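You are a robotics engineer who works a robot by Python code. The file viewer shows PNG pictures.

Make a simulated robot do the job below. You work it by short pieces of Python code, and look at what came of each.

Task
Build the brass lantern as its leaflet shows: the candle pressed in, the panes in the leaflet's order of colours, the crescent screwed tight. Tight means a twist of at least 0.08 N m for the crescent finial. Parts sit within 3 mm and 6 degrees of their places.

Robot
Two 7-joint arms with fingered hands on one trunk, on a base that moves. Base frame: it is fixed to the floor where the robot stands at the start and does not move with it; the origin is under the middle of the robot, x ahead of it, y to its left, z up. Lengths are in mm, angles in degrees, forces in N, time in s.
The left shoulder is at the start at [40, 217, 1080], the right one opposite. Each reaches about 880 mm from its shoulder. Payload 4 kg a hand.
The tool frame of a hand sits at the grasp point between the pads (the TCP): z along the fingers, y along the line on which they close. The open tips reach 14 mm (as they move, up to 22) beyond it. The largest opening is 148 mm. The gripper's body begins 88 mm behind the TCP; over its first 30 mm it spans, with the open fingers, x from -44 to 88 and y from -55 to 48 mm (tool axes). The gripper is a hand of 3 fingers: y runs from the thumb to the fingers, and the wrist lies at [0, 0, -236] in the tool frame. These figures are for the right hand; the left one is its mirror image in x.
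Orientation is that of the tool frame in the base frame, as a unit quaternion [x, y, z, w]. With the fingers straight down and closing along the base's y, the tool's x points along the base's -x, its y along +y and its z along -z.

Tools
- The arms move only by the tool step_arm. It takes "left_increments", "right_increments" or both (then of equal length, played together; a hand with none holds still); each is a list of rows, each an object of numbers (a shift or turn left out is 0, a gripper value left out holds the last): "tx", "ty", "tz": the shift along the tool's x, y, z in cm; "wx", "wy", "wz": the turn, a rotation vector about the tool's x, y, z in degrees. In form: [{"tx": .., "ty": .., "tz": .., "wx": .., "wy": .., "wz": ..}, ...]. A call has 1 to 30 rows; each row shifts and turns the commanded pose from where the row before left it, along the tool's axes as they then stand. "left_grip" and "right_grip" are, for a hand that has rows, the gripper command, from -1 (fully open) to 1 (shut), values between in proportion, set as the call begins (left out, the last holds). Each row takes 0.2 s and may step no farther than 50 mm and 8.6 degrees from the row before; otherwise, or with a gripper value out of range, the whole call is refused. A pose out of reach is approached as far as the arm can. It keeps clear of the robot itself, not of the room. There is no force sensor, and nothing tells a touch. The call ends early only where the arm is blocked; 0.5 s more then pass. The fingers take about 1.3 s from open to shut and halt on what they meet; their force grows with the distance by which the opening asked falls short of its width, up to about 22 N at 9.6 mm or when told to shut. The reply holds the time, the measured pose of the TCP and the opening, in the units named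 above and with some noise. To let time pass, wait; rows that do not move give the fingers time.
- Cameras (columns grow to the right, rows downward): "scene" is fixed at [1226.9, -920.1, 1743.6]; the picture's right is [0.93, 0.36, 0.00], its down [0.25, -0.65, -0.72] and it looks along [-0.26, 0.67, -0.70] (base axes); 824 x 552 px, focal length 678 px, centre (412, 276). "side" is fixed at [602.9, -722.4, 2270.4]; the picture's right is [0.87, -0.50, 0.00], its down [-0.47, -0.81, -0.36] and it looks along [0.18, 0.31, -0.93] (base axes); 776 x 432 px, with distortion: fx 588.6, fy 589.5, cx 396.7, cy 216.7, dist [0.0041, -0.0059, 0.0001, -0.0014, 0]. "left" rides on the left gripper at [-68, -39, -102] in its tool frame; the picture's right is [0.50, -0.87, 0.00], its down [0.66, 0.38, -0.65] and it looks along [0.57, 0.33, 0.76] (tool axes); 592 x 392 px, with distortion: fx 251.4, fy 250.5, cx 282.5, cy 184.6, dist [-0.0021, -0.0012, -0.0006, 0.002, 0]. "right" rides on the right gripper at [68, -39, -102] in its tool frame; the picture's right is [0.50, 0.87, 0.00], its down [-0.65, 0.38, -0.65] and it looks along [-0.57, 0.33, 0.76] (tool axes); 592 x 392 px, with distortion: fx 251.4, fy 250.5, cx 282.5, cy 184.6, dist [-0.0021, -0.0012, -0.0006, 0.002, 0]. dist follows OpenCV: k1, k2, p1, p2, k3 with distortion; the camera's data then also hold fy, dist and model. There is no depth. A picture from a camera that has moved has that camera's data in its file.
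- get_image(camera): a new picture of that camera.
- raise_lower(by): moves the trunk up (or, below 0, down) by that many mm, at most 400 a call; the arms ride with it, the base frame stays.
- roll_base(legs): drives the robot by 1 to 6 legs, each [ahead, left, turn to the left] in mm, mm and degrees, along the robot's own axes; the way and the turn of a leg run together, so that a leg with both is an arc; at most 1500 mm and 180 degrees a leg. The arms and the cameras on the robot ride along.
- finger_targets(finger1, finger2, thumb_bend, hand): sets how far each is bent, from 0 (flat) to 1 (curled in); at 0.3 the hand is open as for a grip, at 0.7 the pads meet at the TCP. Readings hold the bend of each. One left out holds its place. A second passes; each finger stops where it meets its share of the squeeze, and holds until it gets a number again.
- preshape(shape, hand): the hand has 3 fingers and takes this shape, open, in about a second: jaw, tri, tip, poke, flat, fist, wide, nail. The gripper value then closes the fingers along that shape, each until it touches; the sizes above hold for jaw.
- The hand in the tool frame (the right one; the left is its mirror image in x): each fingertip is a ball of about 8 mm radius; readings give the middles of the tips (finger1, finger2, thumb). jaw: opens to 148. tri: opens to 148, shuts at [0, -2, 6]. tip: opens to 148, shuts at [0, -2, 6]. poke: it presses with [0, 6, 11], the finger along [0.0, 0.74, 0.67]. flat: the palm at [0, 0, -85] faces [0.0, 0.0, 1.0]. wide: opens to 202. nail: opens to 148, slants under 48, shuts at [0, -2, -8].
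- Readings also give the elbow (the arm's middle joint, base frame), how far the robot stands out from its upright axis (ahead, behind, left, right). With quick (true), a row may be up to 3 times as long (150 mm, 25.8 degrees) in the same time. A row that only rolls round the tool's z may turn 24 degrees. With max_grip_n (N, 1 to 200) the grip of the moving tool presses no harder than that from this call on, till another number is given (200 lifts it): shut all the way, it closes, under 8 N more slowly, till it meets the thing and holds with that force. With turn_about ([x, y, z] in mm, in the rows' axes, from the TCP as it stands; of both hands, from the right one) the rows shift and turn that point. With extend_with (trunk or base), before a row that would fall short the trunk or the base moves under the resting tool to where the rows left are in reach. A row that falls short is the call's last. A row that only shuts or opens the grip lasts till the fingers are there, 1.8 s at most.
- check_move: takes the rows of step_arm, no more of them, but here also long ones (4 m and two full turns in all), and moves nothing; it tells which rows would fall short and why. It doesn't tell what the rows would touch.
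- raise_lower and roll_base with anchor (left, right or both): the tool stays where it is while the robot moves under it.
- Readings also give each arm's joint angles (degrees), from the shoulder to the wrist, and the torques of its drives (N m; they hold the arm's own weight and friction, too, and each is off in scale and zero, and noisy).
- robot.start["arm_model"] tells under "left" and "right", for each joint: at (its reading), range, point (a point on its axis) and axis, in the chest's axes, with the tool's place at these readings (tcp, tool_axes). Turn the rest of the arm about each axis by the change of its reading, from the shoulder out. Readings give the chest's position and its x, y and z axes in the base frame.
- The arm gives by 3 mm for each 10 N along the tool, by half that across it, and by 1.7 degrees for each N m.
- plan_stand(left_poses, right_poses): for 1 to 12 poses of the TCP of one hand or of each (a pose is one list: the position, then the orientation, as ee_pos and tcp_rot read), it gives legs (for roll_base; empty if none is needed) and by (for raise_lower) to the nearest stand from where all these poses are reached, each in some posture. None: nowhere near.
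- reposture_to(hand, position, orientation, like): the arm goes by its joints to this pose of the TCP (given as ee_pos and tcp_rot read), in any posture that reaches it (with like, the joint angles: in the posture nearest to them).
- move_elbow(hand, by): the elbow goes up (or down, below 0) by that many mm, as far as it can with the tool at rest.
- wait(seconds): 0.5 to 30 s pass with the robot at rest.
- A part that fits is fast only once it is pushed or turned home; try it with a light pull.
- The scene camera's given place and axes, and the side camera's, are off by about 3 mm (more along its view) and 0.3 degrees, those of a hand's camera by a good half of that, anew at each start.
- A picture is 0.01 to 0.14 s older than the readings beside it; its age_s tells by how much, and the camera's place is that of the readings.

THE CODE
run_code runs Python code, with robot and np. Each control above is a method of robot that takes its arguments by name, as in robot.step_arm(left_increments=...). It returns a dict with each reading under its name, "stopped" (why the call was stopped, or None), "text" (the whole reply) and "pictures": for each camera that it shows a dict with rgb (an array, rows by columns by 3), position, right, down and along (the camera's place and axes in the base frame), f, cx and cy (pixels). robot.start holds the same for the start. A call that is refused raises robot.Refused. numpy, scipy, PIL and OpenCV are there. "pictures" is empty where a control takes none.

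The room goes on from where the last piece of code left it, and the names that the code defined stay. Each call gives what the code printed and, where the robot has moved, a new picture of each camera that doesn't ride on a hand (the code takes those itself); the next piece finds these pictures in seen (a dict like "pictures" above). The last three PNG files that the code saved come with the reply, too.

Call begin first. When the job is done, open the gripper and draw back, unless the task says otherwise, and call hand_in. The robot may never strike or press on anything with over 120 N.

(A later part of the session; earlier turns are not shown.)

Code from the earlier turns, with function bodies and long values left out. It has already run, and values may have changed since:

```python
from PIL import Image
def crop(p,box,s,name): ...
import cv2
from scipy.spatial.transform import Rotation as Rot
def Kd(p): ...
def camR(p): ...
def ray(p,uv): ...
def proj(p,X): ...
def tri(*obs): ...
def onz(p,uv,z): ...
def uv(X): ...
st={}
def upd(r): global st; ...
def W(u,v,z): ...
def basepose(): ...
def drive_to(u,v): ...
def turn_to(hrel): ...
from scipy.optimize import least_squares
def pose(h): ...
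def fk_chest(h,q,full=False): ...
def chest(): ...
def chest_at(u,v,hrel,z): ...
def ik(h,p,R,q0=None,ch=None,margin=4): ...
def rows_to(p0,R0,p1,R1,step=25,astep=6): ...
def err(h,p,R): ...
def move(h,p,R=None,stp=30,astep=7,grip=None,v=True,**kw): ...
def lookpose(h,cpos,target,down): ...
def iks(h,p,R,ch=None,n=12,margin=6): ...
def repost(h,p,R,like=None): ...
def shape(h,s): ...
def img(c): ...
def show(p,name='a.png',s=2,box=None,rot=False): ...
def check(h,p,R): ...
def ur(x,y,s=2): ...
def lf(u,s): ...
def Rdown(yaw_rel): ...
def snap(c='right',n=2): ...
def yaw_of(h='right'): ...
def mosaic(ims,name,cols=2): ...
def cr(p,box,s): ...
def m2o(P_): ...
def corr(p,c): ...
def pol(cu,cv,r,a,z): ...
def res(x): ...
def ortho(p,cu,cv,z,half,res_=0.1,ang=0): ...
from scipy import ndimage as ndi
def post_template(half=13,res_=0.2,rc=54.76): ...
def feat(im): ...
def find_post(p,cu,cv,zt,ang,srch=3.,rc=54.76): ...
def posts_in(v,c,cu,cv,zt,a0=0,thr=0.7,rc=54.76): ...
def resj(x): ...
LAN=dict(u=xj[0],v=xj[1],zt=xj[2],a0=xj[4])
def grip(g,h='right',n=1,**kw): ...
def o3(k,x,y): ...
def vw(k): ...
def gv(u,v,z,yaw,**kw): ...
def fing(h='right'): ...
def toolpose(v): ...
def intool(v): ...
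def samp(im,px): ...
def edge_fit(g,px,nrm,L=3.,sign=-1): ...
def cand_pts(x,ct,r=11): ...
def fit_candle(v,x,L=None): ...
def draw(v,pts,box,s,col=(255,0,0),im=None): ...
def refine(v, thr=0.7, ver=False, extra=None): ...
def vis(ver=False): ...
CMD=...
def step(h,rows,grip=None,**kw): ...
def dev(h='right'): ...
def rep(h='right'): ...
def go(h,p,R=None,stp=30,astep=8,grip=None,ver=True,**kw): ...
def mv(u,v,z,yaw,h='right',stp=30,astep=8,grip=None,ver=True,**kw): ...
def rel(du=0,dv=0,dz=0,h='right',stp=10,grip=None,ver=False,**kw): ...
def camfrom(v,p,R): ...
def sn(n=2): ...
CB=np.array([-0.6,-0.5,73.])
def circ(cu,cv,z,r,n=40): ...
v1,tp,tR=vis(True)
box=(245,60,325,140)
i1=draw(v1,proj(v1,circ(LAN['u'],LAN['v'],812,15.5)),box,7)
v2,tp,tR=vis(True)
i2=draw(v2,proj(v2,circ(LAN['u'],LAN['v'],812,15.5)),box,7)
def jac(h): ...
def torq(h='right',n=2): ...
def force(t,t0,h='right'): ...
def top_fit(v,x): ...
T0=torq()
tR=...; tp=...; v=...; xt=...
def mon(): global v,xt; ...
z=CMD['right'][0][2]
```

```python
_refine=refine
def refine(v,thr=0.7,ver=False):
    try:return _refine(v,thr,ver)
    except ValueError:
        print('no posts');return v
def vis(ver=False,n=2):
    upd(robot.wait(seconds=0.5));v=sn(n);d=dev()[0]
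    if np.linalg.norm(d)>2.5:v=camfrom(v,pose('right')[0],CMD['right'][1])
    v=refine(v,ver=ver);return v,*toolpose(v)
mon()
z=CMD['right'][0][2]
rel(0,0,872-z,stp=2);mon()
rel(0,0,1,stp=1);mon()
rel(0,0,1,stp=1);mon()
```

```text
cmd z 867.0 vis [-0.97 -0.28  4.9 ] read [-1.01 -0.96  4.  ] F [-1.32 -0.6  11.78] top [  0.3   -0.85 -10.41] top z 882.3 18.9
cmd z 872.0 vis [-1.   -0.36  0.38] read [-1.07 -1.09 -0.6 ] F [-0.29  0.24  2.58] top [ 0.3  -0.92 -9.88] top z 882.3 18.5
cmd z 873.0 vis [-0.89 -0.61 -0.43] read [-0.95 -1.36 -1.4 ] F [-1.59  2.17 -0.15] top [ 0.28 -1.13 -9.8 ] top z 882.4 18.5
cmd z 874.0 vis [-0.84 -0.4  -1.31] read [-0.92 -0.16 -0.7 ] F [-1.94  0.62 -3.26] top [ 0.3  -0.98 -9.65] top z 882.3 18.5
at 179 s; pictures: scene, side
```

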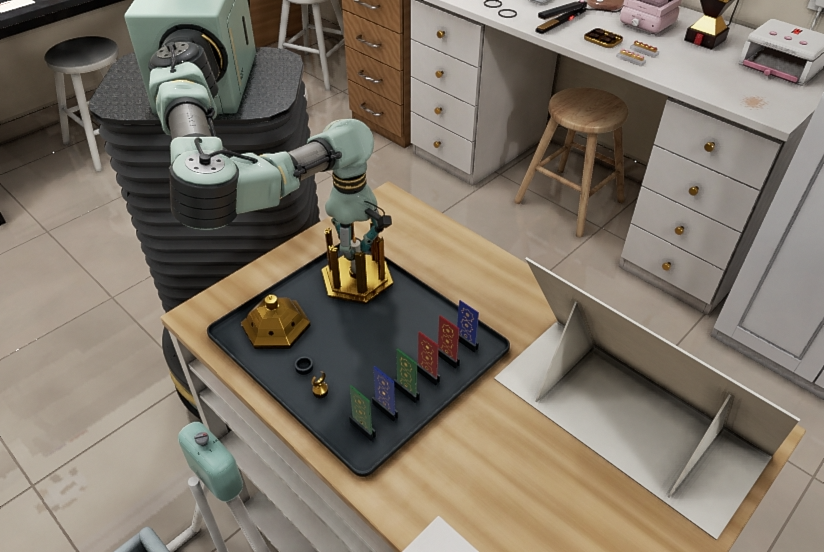

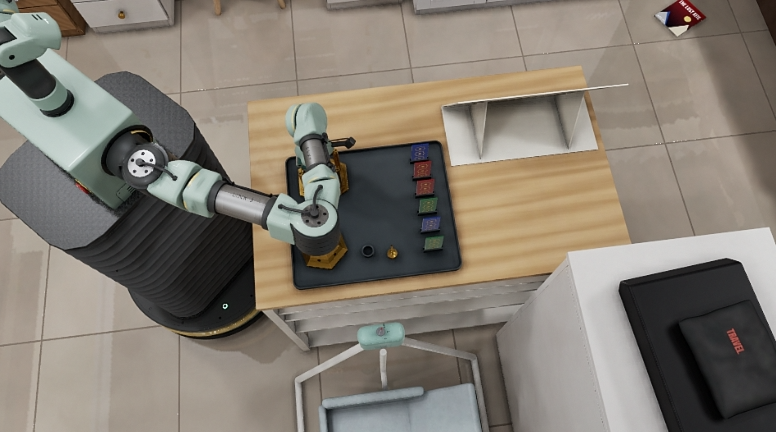

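```python
rel(0,0,-1.5,stp=1)
grip(0.5);upd(robot.wait(seconds=0.5));fing()
rel(0,0,75,stp=12,ver=True)
grip(-1)
v,tp,tR=vis(True);print(uv(tp-CMD['right'][0]));show(v,'a.png',3.5,(130,0,440,290))
PV=[]
mv(900,260,990,270)
for (u,v_,z,y) in [(988,290,945,270),(988,190,945,270),(988,85,945,270),(988,85,945,120),(988,190,945,120),(988,290,945,120)]:
    mv(u,v_,z,y);upd(robot.wait(seconds=0.5));PV.append(sn())
mosaic([cr(x,(70,0,520,280),1.8) for x in PV],'b.png',2)
```

```text
w 38.3 [[23.2, 12.8, 5.7], [-23.0, 14.2, 6.2], [0.1, -25.6, 4.8]] [0.6, 0.6, 0.59] at [715.59 264.71 871.5 ]
r cmd [714.82 266.53 947.5 ] dev [ 0.46 -0.33 -0.7 ] [0.12 0.11 0.12] q [ 108.   78. -104.  130. -120.  110.    2.] elb z 1178.8 w 38.3
posts [90, 150, 210, 270] res [0.05 0.13 0.18 0.1 ] corr [ 0.77 -0.38  0.42 -0.06  0.01 -0.04]
[-0.11 -0.79 -0.48]
r cmd [900. 260. 990.] dev [ 0.4  -2.58 -0.4 ] [-0.09  0.45 -0.23] q [ 115.   69. -112.   85. -118.  113.  -67.] elb z 1210.8 w 147.3
r cmd [988. 290. 945.] dev [ 0.95 -0.83 -1.3 ] [-0.18  0.31 -0.23] q [ 104.   54. -113.   52. -108.  103.  -81.] elb z 1198.1 w 147.3
r cmd [988. 190. 945.] dev [-0.91 -1.07  0.1 ] [-0.18  0.31 -0.23] q [ 108.   66. -116.   58. -112.  105.  -87.] elb z 1196.2 w 147.3
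r cmd [988.  85. 945.] dev [ 0.7  -2.11  0.1 ] [-0.18  0.31 -0.23] q [ 114.   76. -118.   56. -117.  108.  -99.] elb z 1186.3 w 147.3
r cmd [988.  85. 945.] dev [ 0.76 -2.52  0.2 ] [-0.    0.26  0.08] q [ 108.   76. -109.   56. -122.  111.   49.] elb z 1178.7 w 147.3
r cmd [988. 190. 945.] dev [ 0.72 -1.56 -0.1 ] [-0.15  0.31  0.08] q [ 104.   67. -106.   59. -119.  109.   61.] elb z 1183.5 w 147.3
r cmd [988. 290. 945.] dev [ 0.85 -1.09  0.2 ] [-0.15  0.31  0.08] q [ 100.   55. -104.   52. -117.  108.   67.] elb z 1181.4 w 147.3
at 202 s; pictures: scene, side, a.png, b.png
```

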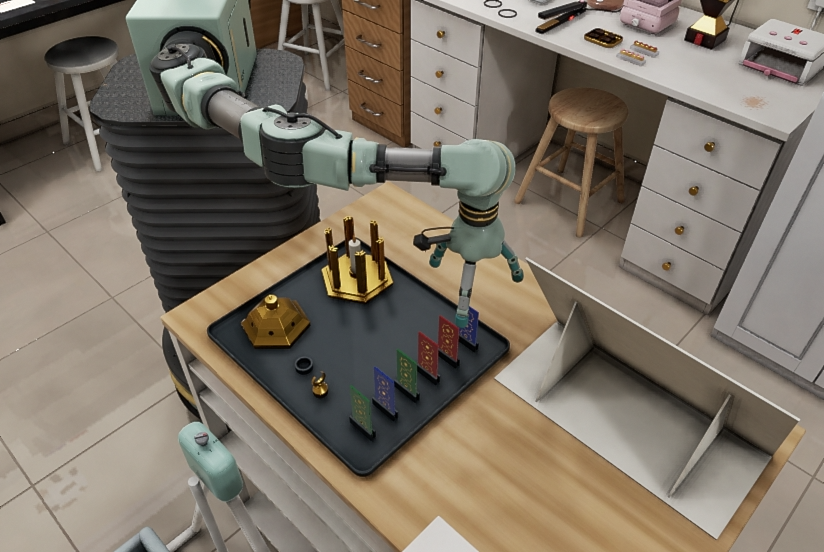

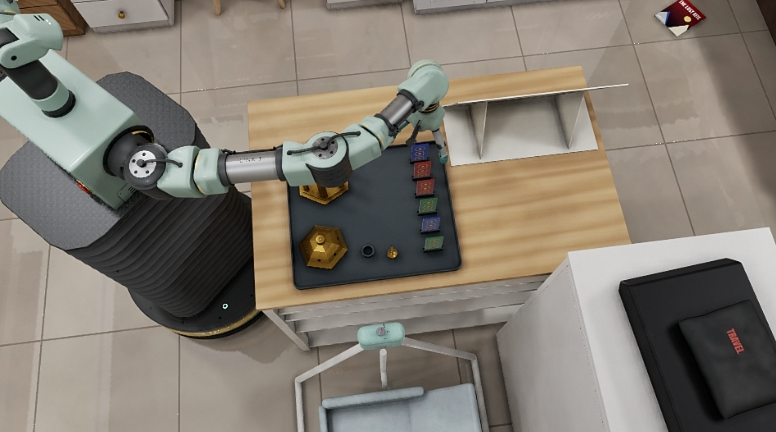

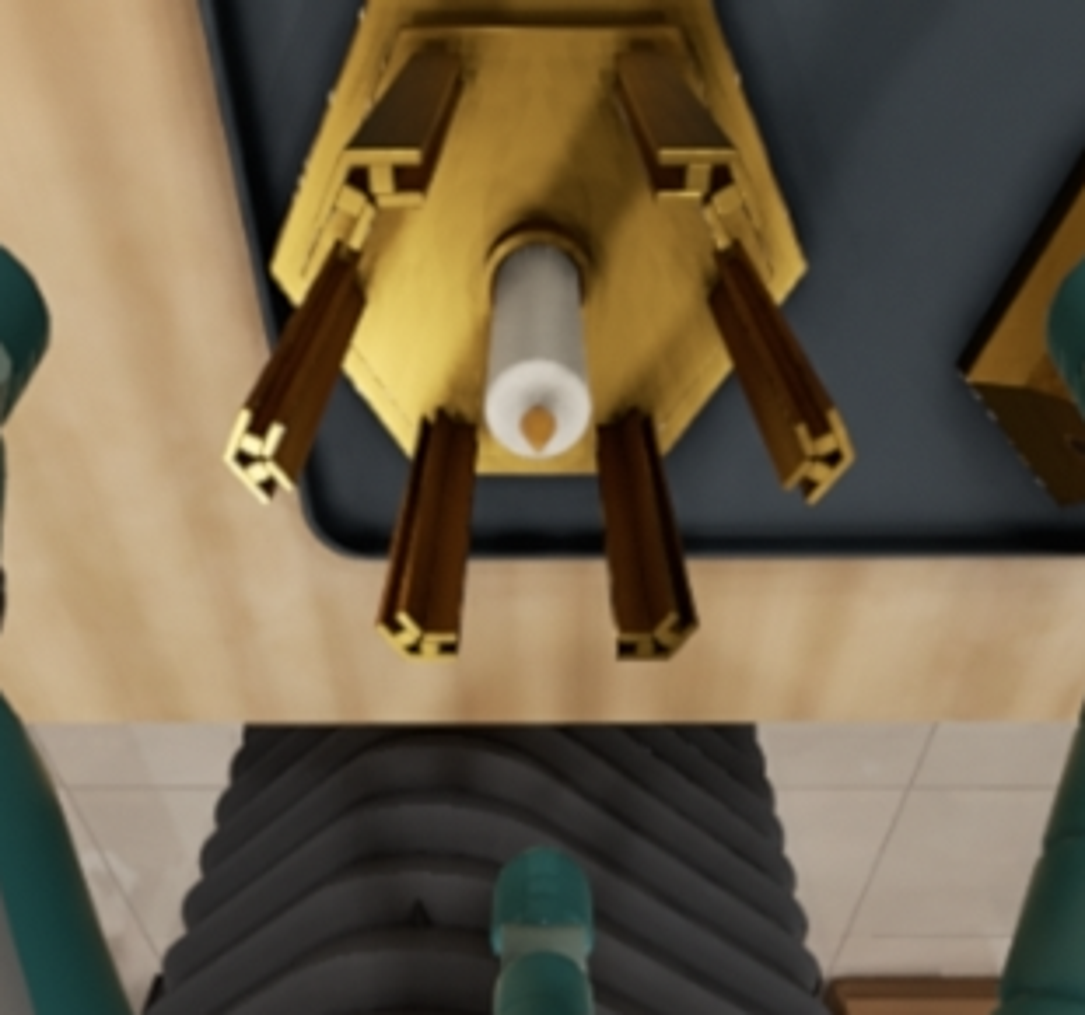

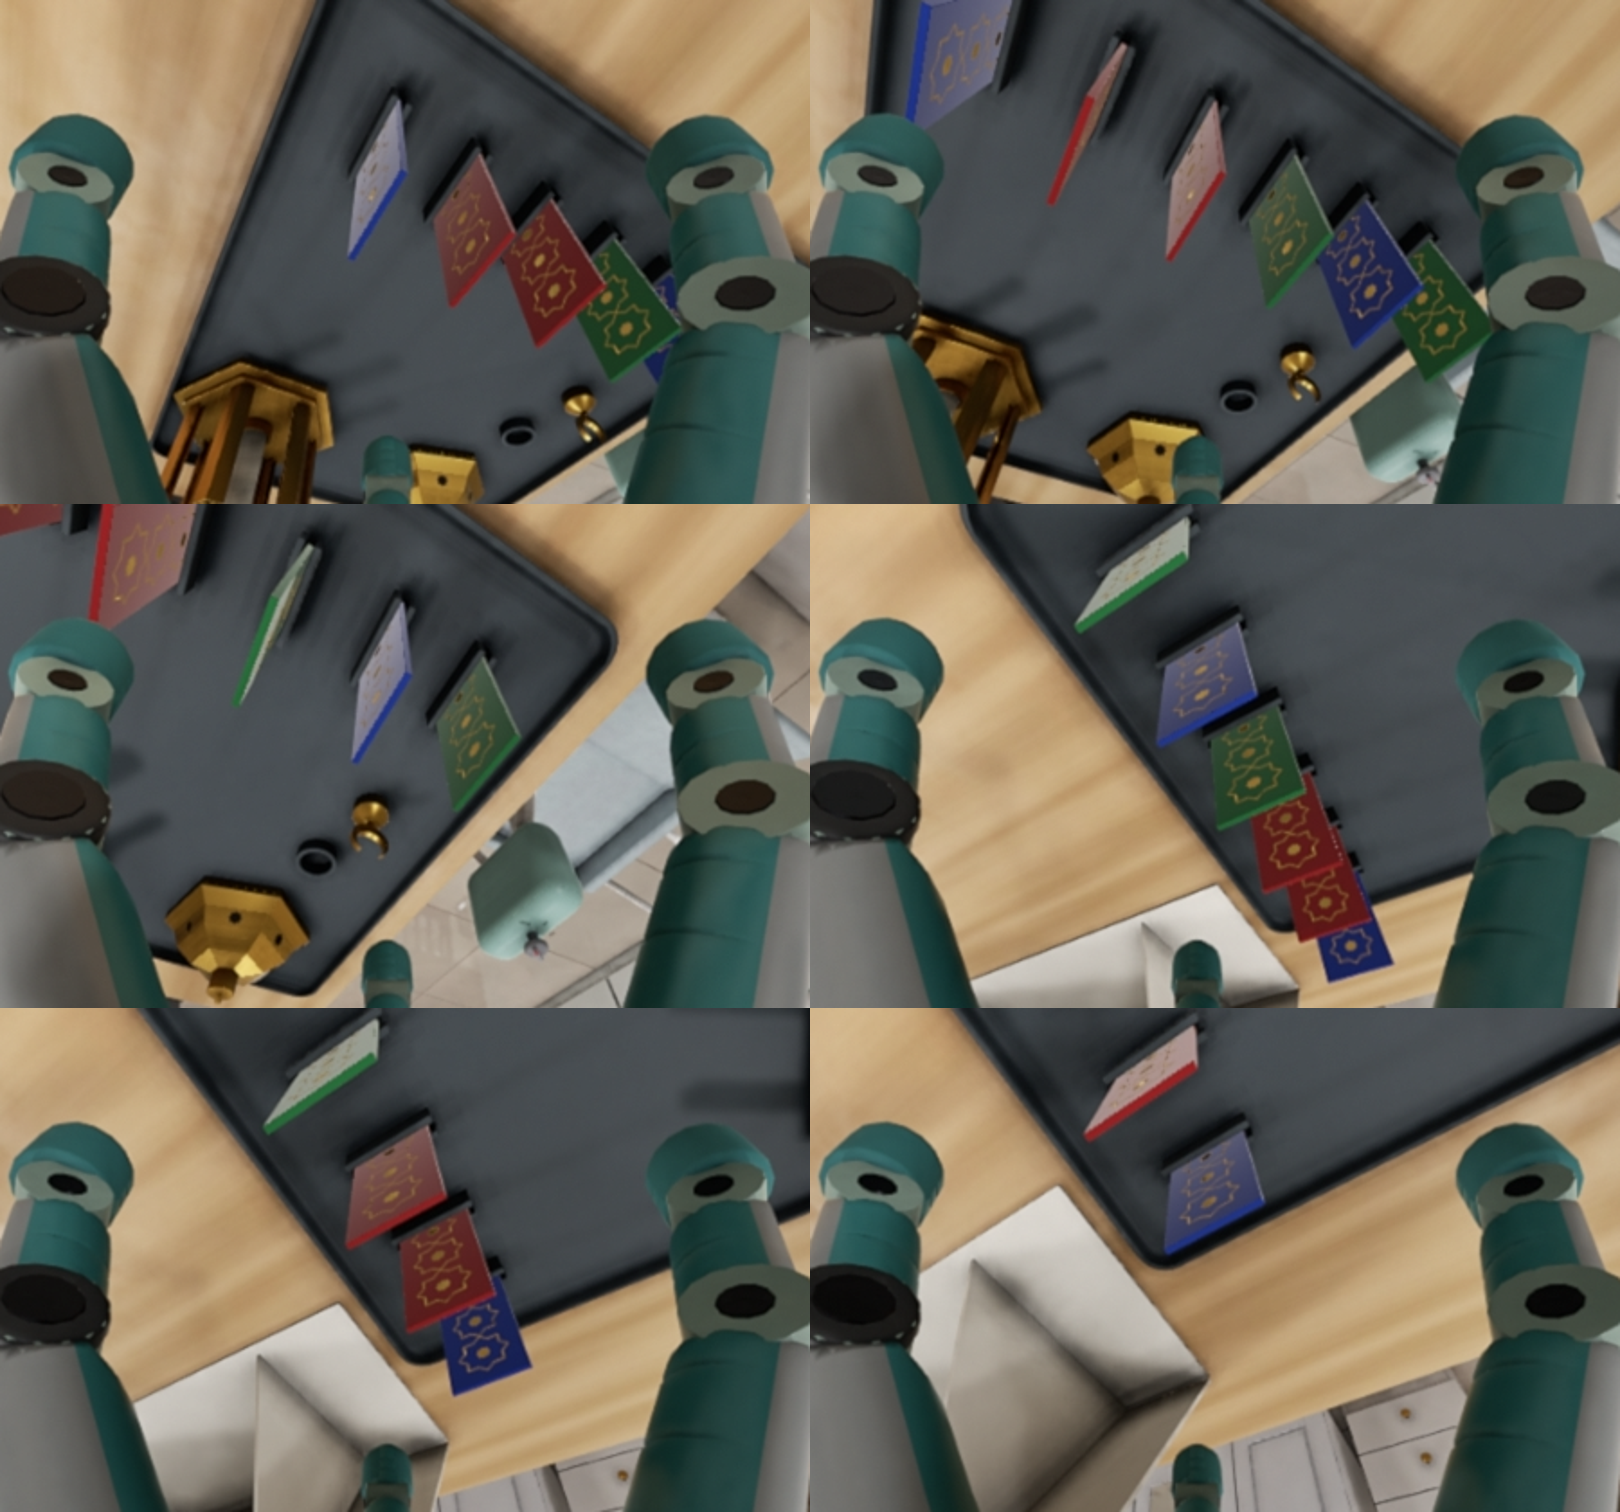

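```python
def m6(k,x,y):return (PV[k],(70+(x%810)/1.8,(y%504)/1.8))
pan={'B6':[[(0,404,172),(5,1168,1250),(4,454,1394)],[(0,351,258),(5,1262,1198),(4,530,1366)]],
'R5':[[(0,512,234),(1,1089,97),(5,1087,1137),(4,408,1330)],[(0,452,304),(1,1051,204),(5,1195,1065),(4,494,1294)]],
'R4':[[(0,602,285),(1,1222,172),(4,348,1246)],[(0,540,345),(1,1168,259),(4,444,1195)]],
'G3':[[(1,1330,234),(2,272,597),(4,267,1131),(3,1220,828)],[(1,1269,305),(2,236,705),(4,375,1056),(3,1304,791)]],
'B2':[[(1,1419,286),(2,408,673),(3,1159,744)],[(1,1357,346),(2,355,761),(3,1255,694)]],
'G1':[[(2,517,737),(3,1078,630)],[(2,456,809),(3,1186,555)]]}
PN={}
for n,(A,B) in pan.items():
    a,ea=tri(*[m6(*o) for o in A]);b,eb=tri(*[m6(*o) for o in B]);PN[n]=uv((a+b)/2);print(n,uv(a),uv(b),np.linalg.norm(a-b).round(1),ea,eb)
ims=[]
for n,k in [('B6',0),('R4',1),('B2',2),('B6',5),('R4',4),('B2',3)]:
    ims.append(Image.fromarray(ortho(PV[k],PN[n][0],PN[n][1],PN[n][2],30,0.12)))
mosaic(ims,'a.png',3)
```

```text
B6 [1005.53  293.96  884.76] [963.21 293.49 884.76] 42.3 [0.47 1.07 0.7 ] [0.22 1.35 1.2 ]
R5 [1006.2   242.58  884.41] [963.56 242.25 884.45] 42.6 [0.41 0.55 0.75 0.59] [0.96 0.54 1.39 0.88]
R4 [1006.88  190.93  884.26] [964.71 190.37 884.68] 42.2 [0.61 0.32 0.33] [1.08 0.49 0.7 ]
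G3 [1006.99  139.6   884.25] [964.25 138.79 883.92] 42.8 [0.6  0.98 0.41 0.42] [1.09 0.66 0.52 0.24]
B2 [1007.34   87.37  883.55] [965.16  86.73 884.4 ] 42.2 [0.13 0.34 0.38] [1.66 0.8  0.95]
G1 [1007.38   35.38  884.15] [964.11  34.66 883.04] 43.3 [0.26 0.26] [0.23 0.23]
at 202 s; pictures: a.png
```

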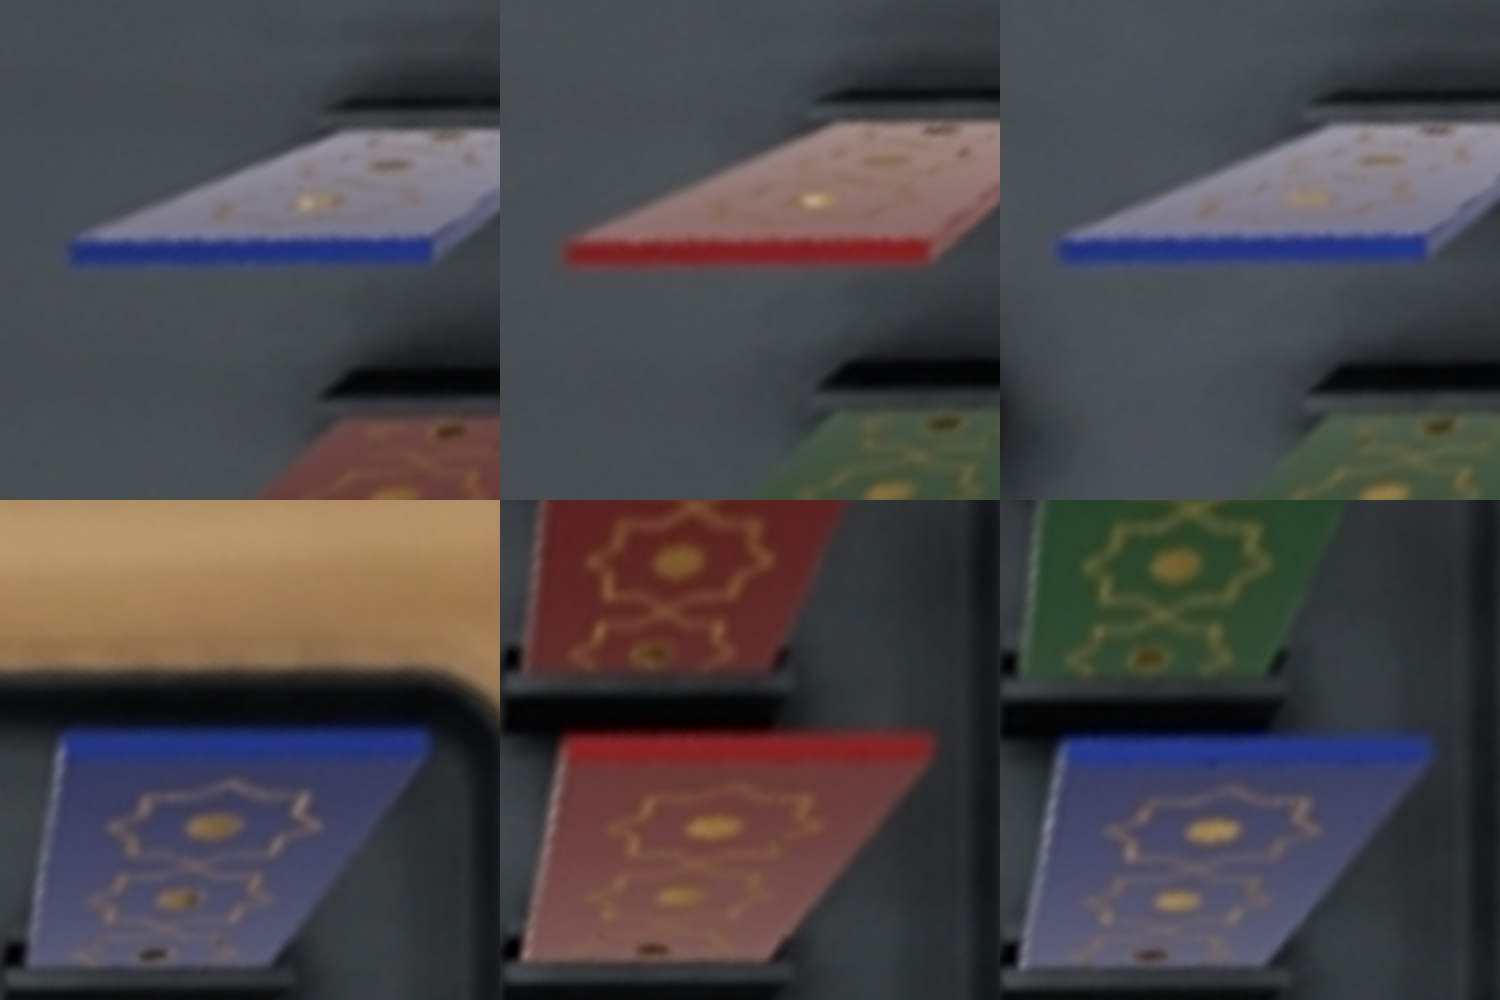

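```python
def sync(h='right',g=0.3,gr=0.3):
    p,R=pose(h);cp,cR=CMD[h];rv=Rot.from_matrix(R@cR.T).as_rotvec()
    CMD[h]=[cp+g*(p-cp),Rot.from_rotvec(gr*rv).as_matrix()@cR]
mv(930,240,990,130,grip=0.6);sync(gr=0.6)
mv(960,120,990,200);sync()
mv(985,91,960,270.35);sync()
mv(985,91,930,270.35);sync()
def chroma(im,col):
    im=im.astype(np.float32);R_,G_,B_=im[...,0],im[...,1],im[...,2]
    return {'R':(R_-(G_+B_)/2)/(R_+G_+B_+30),'G':(G_-(R_+B_)/2)/(R_+G_+B_+30),'B':(B_-(R_+G_)/2)/(R_+G_+B_+30)}[col]
def find_top(v,cu,cv_,z,col,ang=0,name=None):
    o=ortho(v,cu,cv_,z,30,0.1,ang);c=chroma(o,col);c=c/np.percentile(c[250:350],97)
    g=np.arange(-30,30,0.1)+0.05;A,B=np.meshgrid(g[::2],-g[::2]);c2=c[::2,::2]
    def score(x):
        a=np.radians(x[2]);t=(A-x[0])*np.cos(a)+(B-x[1])*np.sin(a);n=-(A-x[0])*np.sin(a)+(B-x[1])*np.cos(a)
        sg=lambda y:1/(1+np.exp(np.clip(-y/0.3,-30,30)));m=sg(22-abs(t))*sg(1.5-abs(n));M=sg(24.5-abs(t))*sg(3.5-abs(n))-m
        return -((c2*m).sum()/m.sum()-(c2*M).sum()/M.sum())
    from scipy.optimize import minimize
    b=min([[0,y,0] for y in np.arange(-4,4.1,1)],key=score)
    s=minimize(score,b,method='Nelder-Mead',options=dict(initial_simplex=np.array(b)+np.r_[np.zeros((1,3)),np.eye(3)*0.7],xatol=0.02,fatol=1e-4));x=s.x
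    if name:
        box=cv2.boxPoints(((300+x[0]*10,300-x[1]*10),(440,30),-x[2]));cv2.polylines(o,[box.round().astype(np.int32)],True,(255,255,0),1);Image.fromarray(o).save(name)
    a=np.radians(ang);return np.array([cu+x[0]*np.cos(a)-x[1]*np.sin(a),cv_+x[0]*np.sin(a)+x[1]*np.cos(a),z]),x[2]+ang,-s.fun
upd(robot.wait(seconds=0.5));a=sn();print(find_top(a,*PN['B2'],'B',name='b.png'));show(a,'a.png',4,(160,20,420,260));fing()
```

```text
r cmd [930. 240. 990.] dev [ 1.4  -0.84  0.  ] [-0.06  0.1  -0.  ] q [ 111.   69. -106.   77. -122.  117.   64.] elb z 1199.6 w 80.4
r cmd [960. 120. 990.] dev [ 0.92 -2.01  1.  ] [-0.11  0.05  0.12] q [ 121.   77. -116.   68. -126.  119.  -25.] elb z 1196.1 w 30.2
r cmd [985.  91. 960.] dev [-0.62 -0.06 -1.5 ] [-0.09 -0.14  0.01] q [ 122.   75. -126.   59. -116.  109.  -99.] elb z 1193.9 w 30.2
r cmd [985.  91. 930.] dev [ 0.19 -1.45 -0.9 ] [-0.09 -0.14  0.01] q [ 117.   76. -125.   59. -112.  103.  -96.] elb z 1182.9 w 30.2
(array([984.78,  86.12, 883.97]), np.float64(0.3892696502656027), np.float64(0.5301886673178084))
w 30.2 [[20.3, 10.5, 5.2], [-19.7, 12.2, 6.2], [0.0, -21.8, 5.9]] [0.62, 0.62, 0.62] at [985.28  89.59 928.8 ]
at 210 s; pictures: scene, side, b.png, a.png
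```

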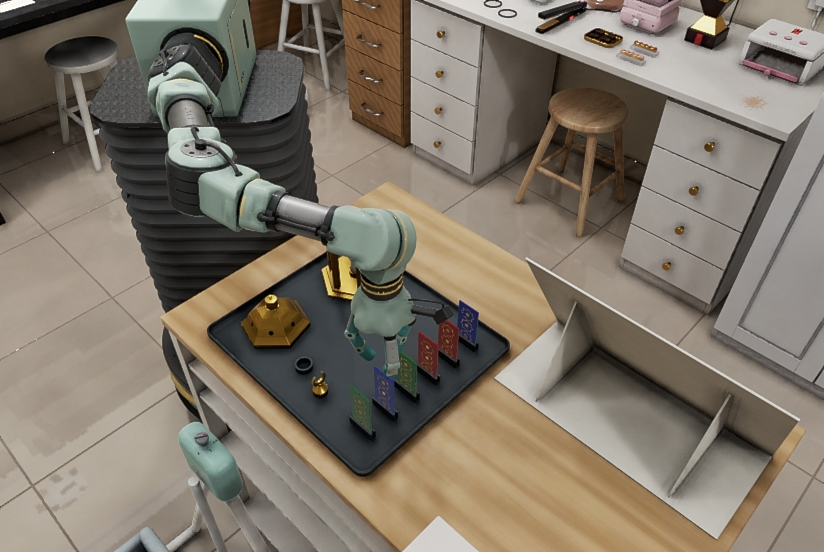

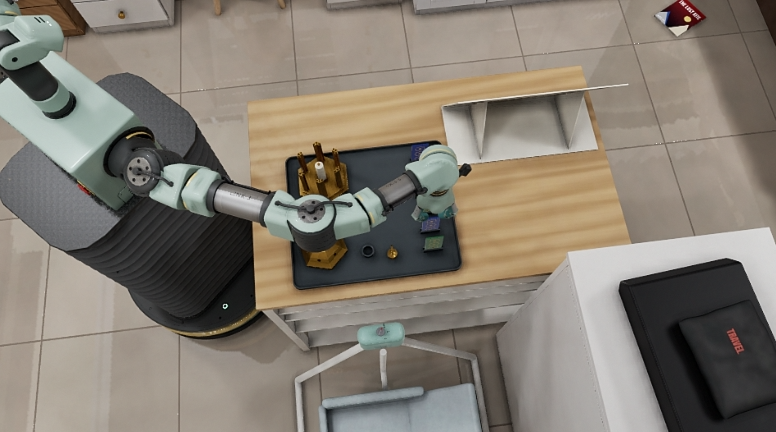

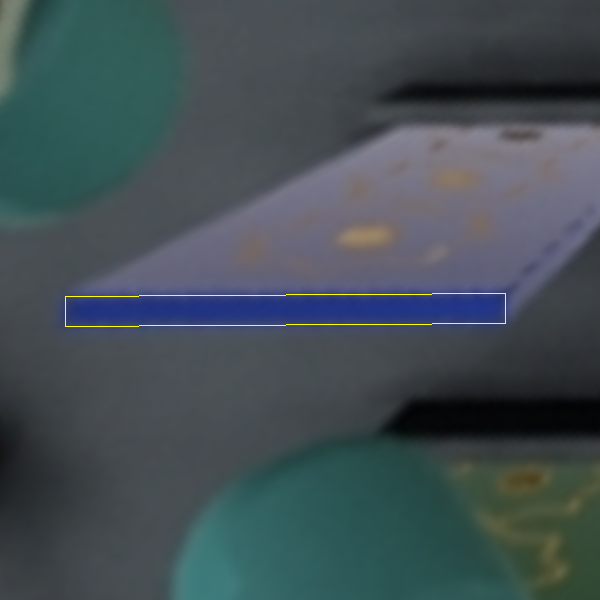

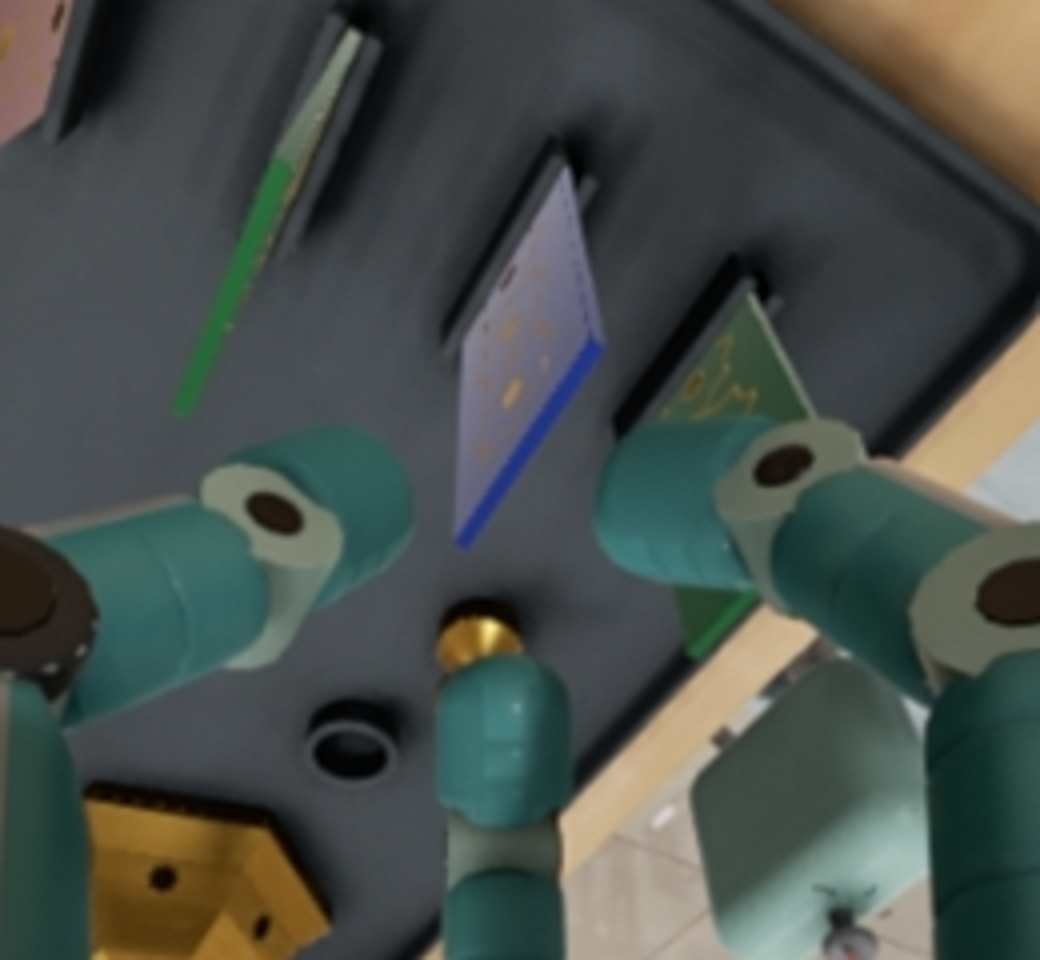

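```python
PO_=np.array([-0.6,-3.8,0])
c,ang,sc=find_top(a,*PN['B2'],'B')
t=uv(W(*c)-Rdown(270.35)@PO_)
mv(t[0],t[1],905,270.35,stp=10);upd(robot.wait(seconds=0.5));a1=sn();print(find_top(a1,*c,'B'))
mv(t[0],t[1],881,270.35,stp=6);upd(robot.wait(seconds=0.5));a2=sn();print(find_top(a2,*c,'B'))
mosaic([cr(x,(190,40,390,250),4) for x in(a1,a2)],'a.png')
```

```text
r cmd [985.41  82.32 905.  ] dev [0.66 0.1  0.3 ] [-0.09 -0.14  0.01] q [ 112.   76. -124.   58. -110.   99.  -95.] elb z 1172.7 w 30.2
(array([985.03,  85.76, 883.97]), np.float64(0.4561201215657178), np.float64(0.5476860690274308))
r cmd [985.41  82.32 881.  ] dev [-0.28  0.02  0.2 ] [-0.09 -0.14  0.01] q [ 108.   76. -123.   58. -107.   94.  -93.] elb z 1167.2 w 30.2
(array([984.77,  85.11, 883.97]), np.float64(1.0211525676817206), np.float64(0.5521008776345884))
at 213 s; pictures: scene, side, a.png
```

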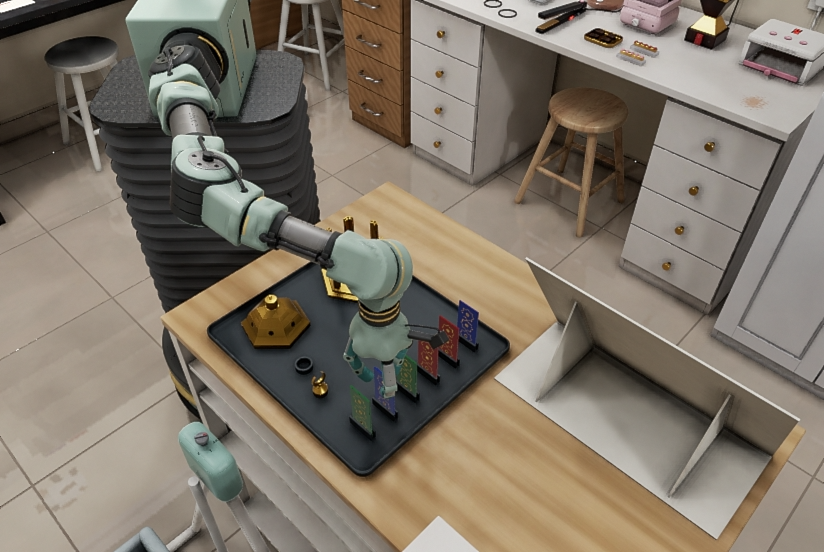

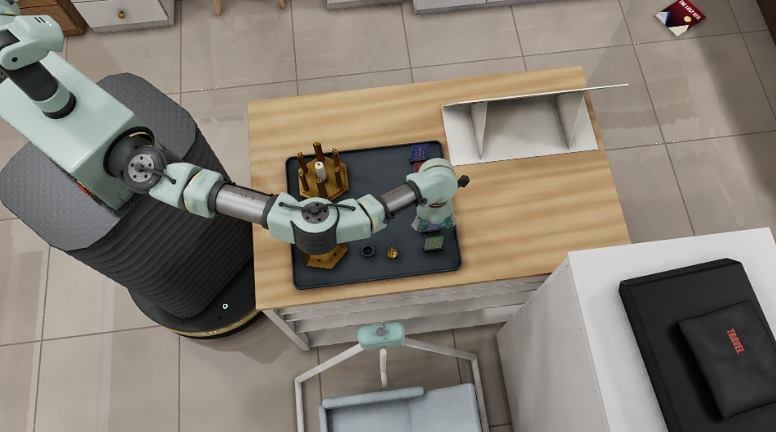

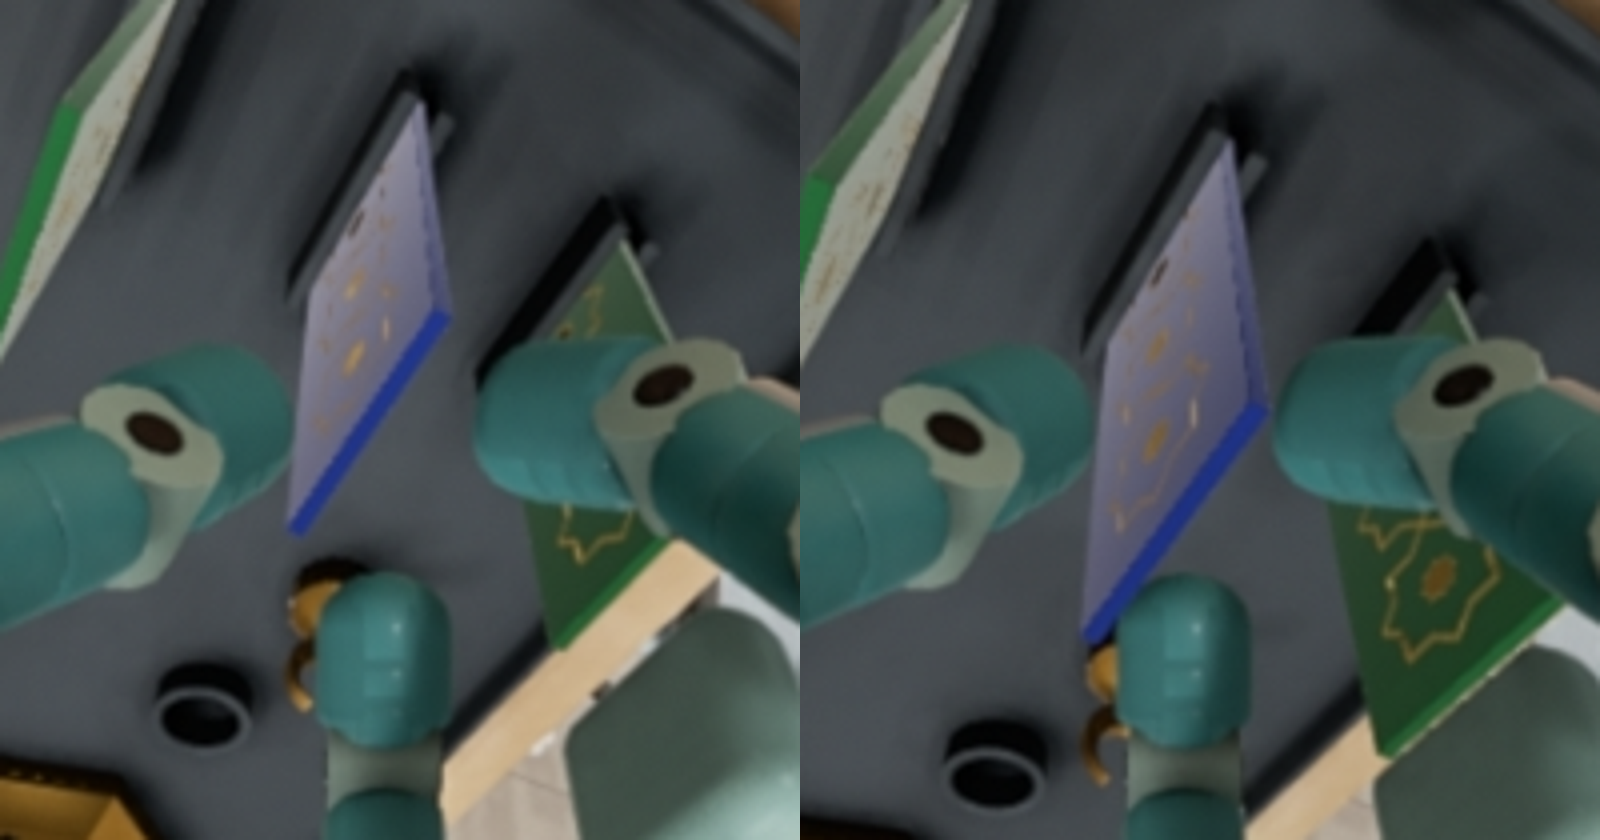

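```python
grip(1,max_grip_n=8);upd(robot.wait(seconds=1));fing();b1=sn();print(find_top(b1,*c,'B'))
rel(0,0,10,stp=4);upd(robot.wait(seconds=0.5));b2=sn();fing()
rel(0,0,20,stp=6);upd(robot.wait(seconds=0.5));b3=sn();fing()
mosaic([cr(x,(220,50,360,220),4) for x in(b1,b2,b3)],'a.png',3)
```

```text
w 4.7 [[6.5, 5.4, 5.0], [-6.2, 4.7, 5.5], [-0.5, -9.0, 6.3]] [0.7, 0.7, 0.69] at [984.98  82.17 881.1 ]
(array([983.8 ,  84.34, 883.97]), np.float64(0.6515195229129747), np.float64(0.5385322878532802))
w 5.1 [[6.7, 4.5, 4.4], [-6.0, 4.1, 4.8], [-0.1, -9.8, 5.6]] [0.7, 0.71, 0.69] at [985.61  82.22 890.7 ]
w 4.3 [[6.7, 4.5, 4.4], [-7.6, 4.5, 5.3], [-0.1, -9.8, 5.6]] [0.7, 0.71, 0.69] at [986.49  81.95 910.4 ]
at 219 s; pictures: scene, side, a.png
```

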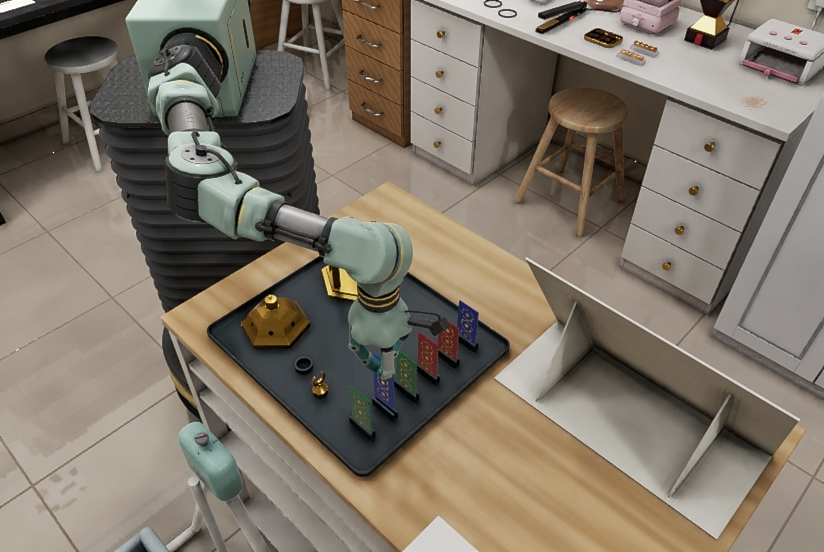

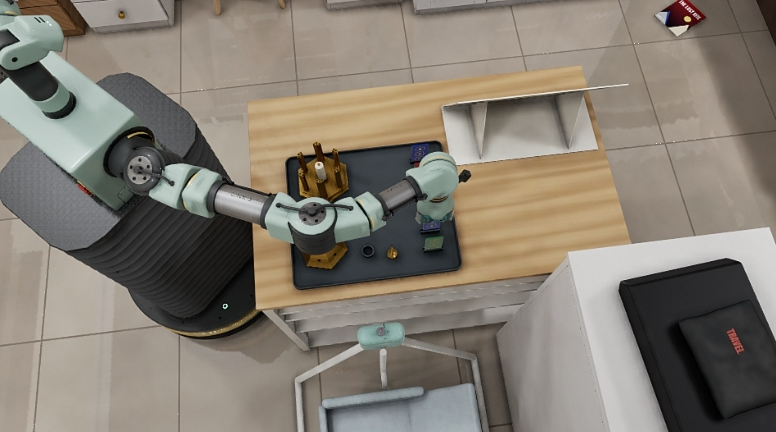

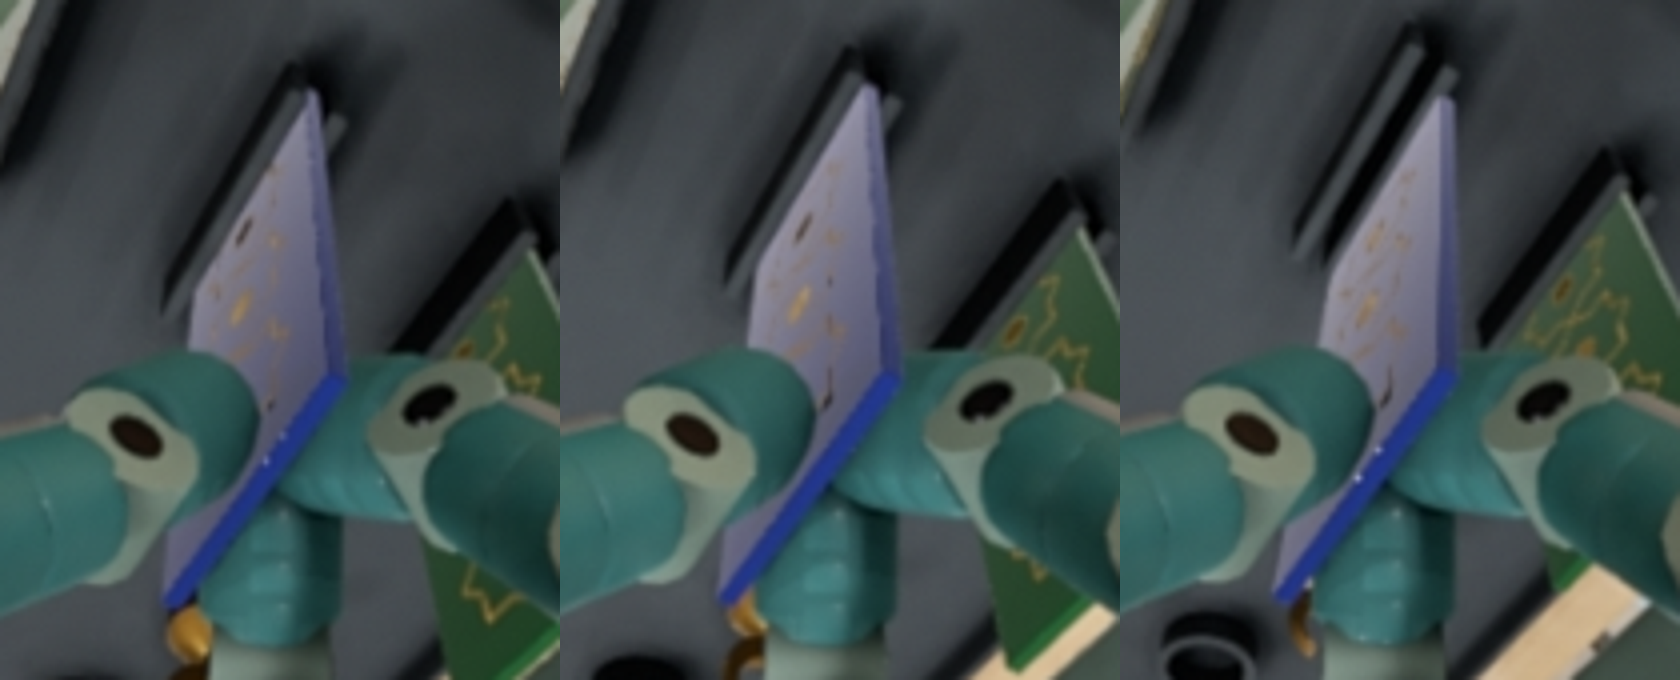

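```python
PW,PT,PL=22.,1.5,100.
def lin(v):return (v['rgb'].astype(np.float32)/255)**2.2
def pane_R(x):return Rot.from_rotvec(np.radians(x[3:6])).as_matrix()
def pane_pt(x,P_):return x[:3]+np.array(P_,float)@pane_R(x).T      # x[:3]: centre of top edge, pane z runs to its foot
def pane_edges(x,ct,foot_only=False):
    E=[]
    def seg(a,b,n,inn,t0=0.08,t1=0.92,k=0):
        for t in np.linspace(t0,t1,n):p=np.array(a)*(1-t)+np.array(b)*t;E.append((p,np.array(b)-np.array(a),k))
    seg((-PW,-PT,PL),(PW,-PT,PL),16,None,0.06,0.92,0)      # foot edge
    seg((PW,PT,PL),(PW,PT,0),18,None,0.08,0.78,1)          # near side
    seg((-PW,-PT,PL),(-PW,-PT,0),7,None,0.05,0.27,2)       # far side, low
    seg((-PW,-PT,PL),(-PW,-PT,0),3,None,0.93,0.97,2)       # far side, high
    seg((PW,-PT,PL),(PW,PT,PL),2,None,0.4,0.7,3)
    seg((-PW,-PT,0),(PW,-PT,0),14,None,0.05,0.95,4)        # top band
    seg((-PW,PT,0),(PW,PT,0),14,None,0.05,0.95,5)
    seg((-PW,-PT,0),(-PW,PT,0),2,None,0.4,0.6,6)
    seg((PW,-PT,0),(PW,PT,0),2,None,0.4,0.6,6)
    P_=np.array([e[0] for e in E]);D_=np.array([e[1]/np.linalg.norm(e[1]) for e in E]);K=np.array([e[2] for e in E])
    o=proj(ct,pane_pt(x,P_));d=proj(ct,pane_pt(x,P_+D_*0.5))-o;d/=np.linalg.norm(d,axis=1)[:,None]
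    return o,np.c_[-d[:,1],d[:,0]],K
def cedge(L_,px,nrm,W_):
    ts=np.arange(-W_-1,W_+1.01,0.25);pp=px[:,None]+ts[None,:,None]*nrm[:,None]
    pr=np.stack([samp(L_[...,c],pp) for c in range(L_.shape[2])],-1);d=np.linalg.norm(ndi.gaussian_filter1d(pr,2,axis=1,order=1),axis=2)
    d=d*np.exp(-0.5*(ts/(W_*1.3))**2)[None]**0.3
    k=d[:,4:-4].argmax(1)+4;i=np.arange(len(k));a,b,c_=d[i,k-1],d[i,k],d[i,k+1];off=np.clip(0.5*(a-c_)/np.minimum(a-2*b+c_,-1e-9),-1,1)
    return px+(ts[k]+off*0.25)[:,None]*nrm,b
def fit_pane(v,x,col,wins=(5,3,1.5,1.2),zprior=None,name=None,use=None):
    ct=intool(v);L_=lin(v);Cn=chroma((L_*255),col)[...,None];Lc=L_.copy()
    i={'R':0,'G':1,'B':2}[col];Cc=(L_[...,i]*2-L_[...,(i+1)%3]-L_[...,(i+2)%3])[...,None]
    x=np.array(x,float)
    for W_ in wins:
        o,n,K=pane_edges(x,ct);e,w=cedge(L_,o,n,W_);e2,w2=cedge(Cc,o,n,min(W_,2));m=K>=4;e[m]=e2[m]
        ok=np.ones(len(K),bool) if use is None else np.isin(K,use)
        s=least_squares(lambda y:np.r_[((pane_edges(y,ct)[0]-e)*n).sum(1)[ok],0 if zprior is None else (y[2]-zprior)*1.0],x,loss='soft_l1',f_scale=0.2);x=s.x
    r=s.fun[:-1]
    if name:
        box=(235,55,335,215);im=draw(v,e,box,7,(0,255,0));im=draw(v,pane_edges(x,ct)[0],box,7,im=im);Image.fromarray(im).save(name)
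    return x,np.array([r[K[ok]==k].mean() if (K[ok]==k).any() else 0 for k in range(7)]),np.sqrt(np.mean(r**2))
rel(0,0,100,stp=20)
mv(850,190,1020,300);sync();upd(robot.wait(seconds=0.5));b=sn(3)
x,rk,e=fit_pane(b,[1,-2,-3,-3,0,0],'B',name='a.png');print(x,rk,e,'foot',pane_pt(x,[0,0,PL]))
x2,rk,e=fit_pane(b3,x,'B',name='b.png');print(x2,rk,e,'foot',pane_pt(x2,[0,0,PL]))
```

```text
r cmd [ 850.  190. 1020.] dev [ 0.41  1.28 -1.  ] [ 0.15 -0.05 -0.26] q [ 135.   80. -122.  100. -126.  126. -101.] elb z 1200.9 w 4.3
[-0.94 -4.   -3.23 -3.12  1.28 -0.24] [ 0.05  0.08  0.28 -0.31  0.31 -0.06 -0.21] 0.2929211997611038 foot [ 1.31  1.44 96.6 ]
[-9.55 -0.93  4.9  -2.11  3.55 -1.72] [-0.09 -0.15  0.07  0.84  0.4  -0.35  0.27] 0.37915349460836784 foot [ -3.3    2.66 104.64]
at 223 s; pictures: scene, side, a.png, b.png
```

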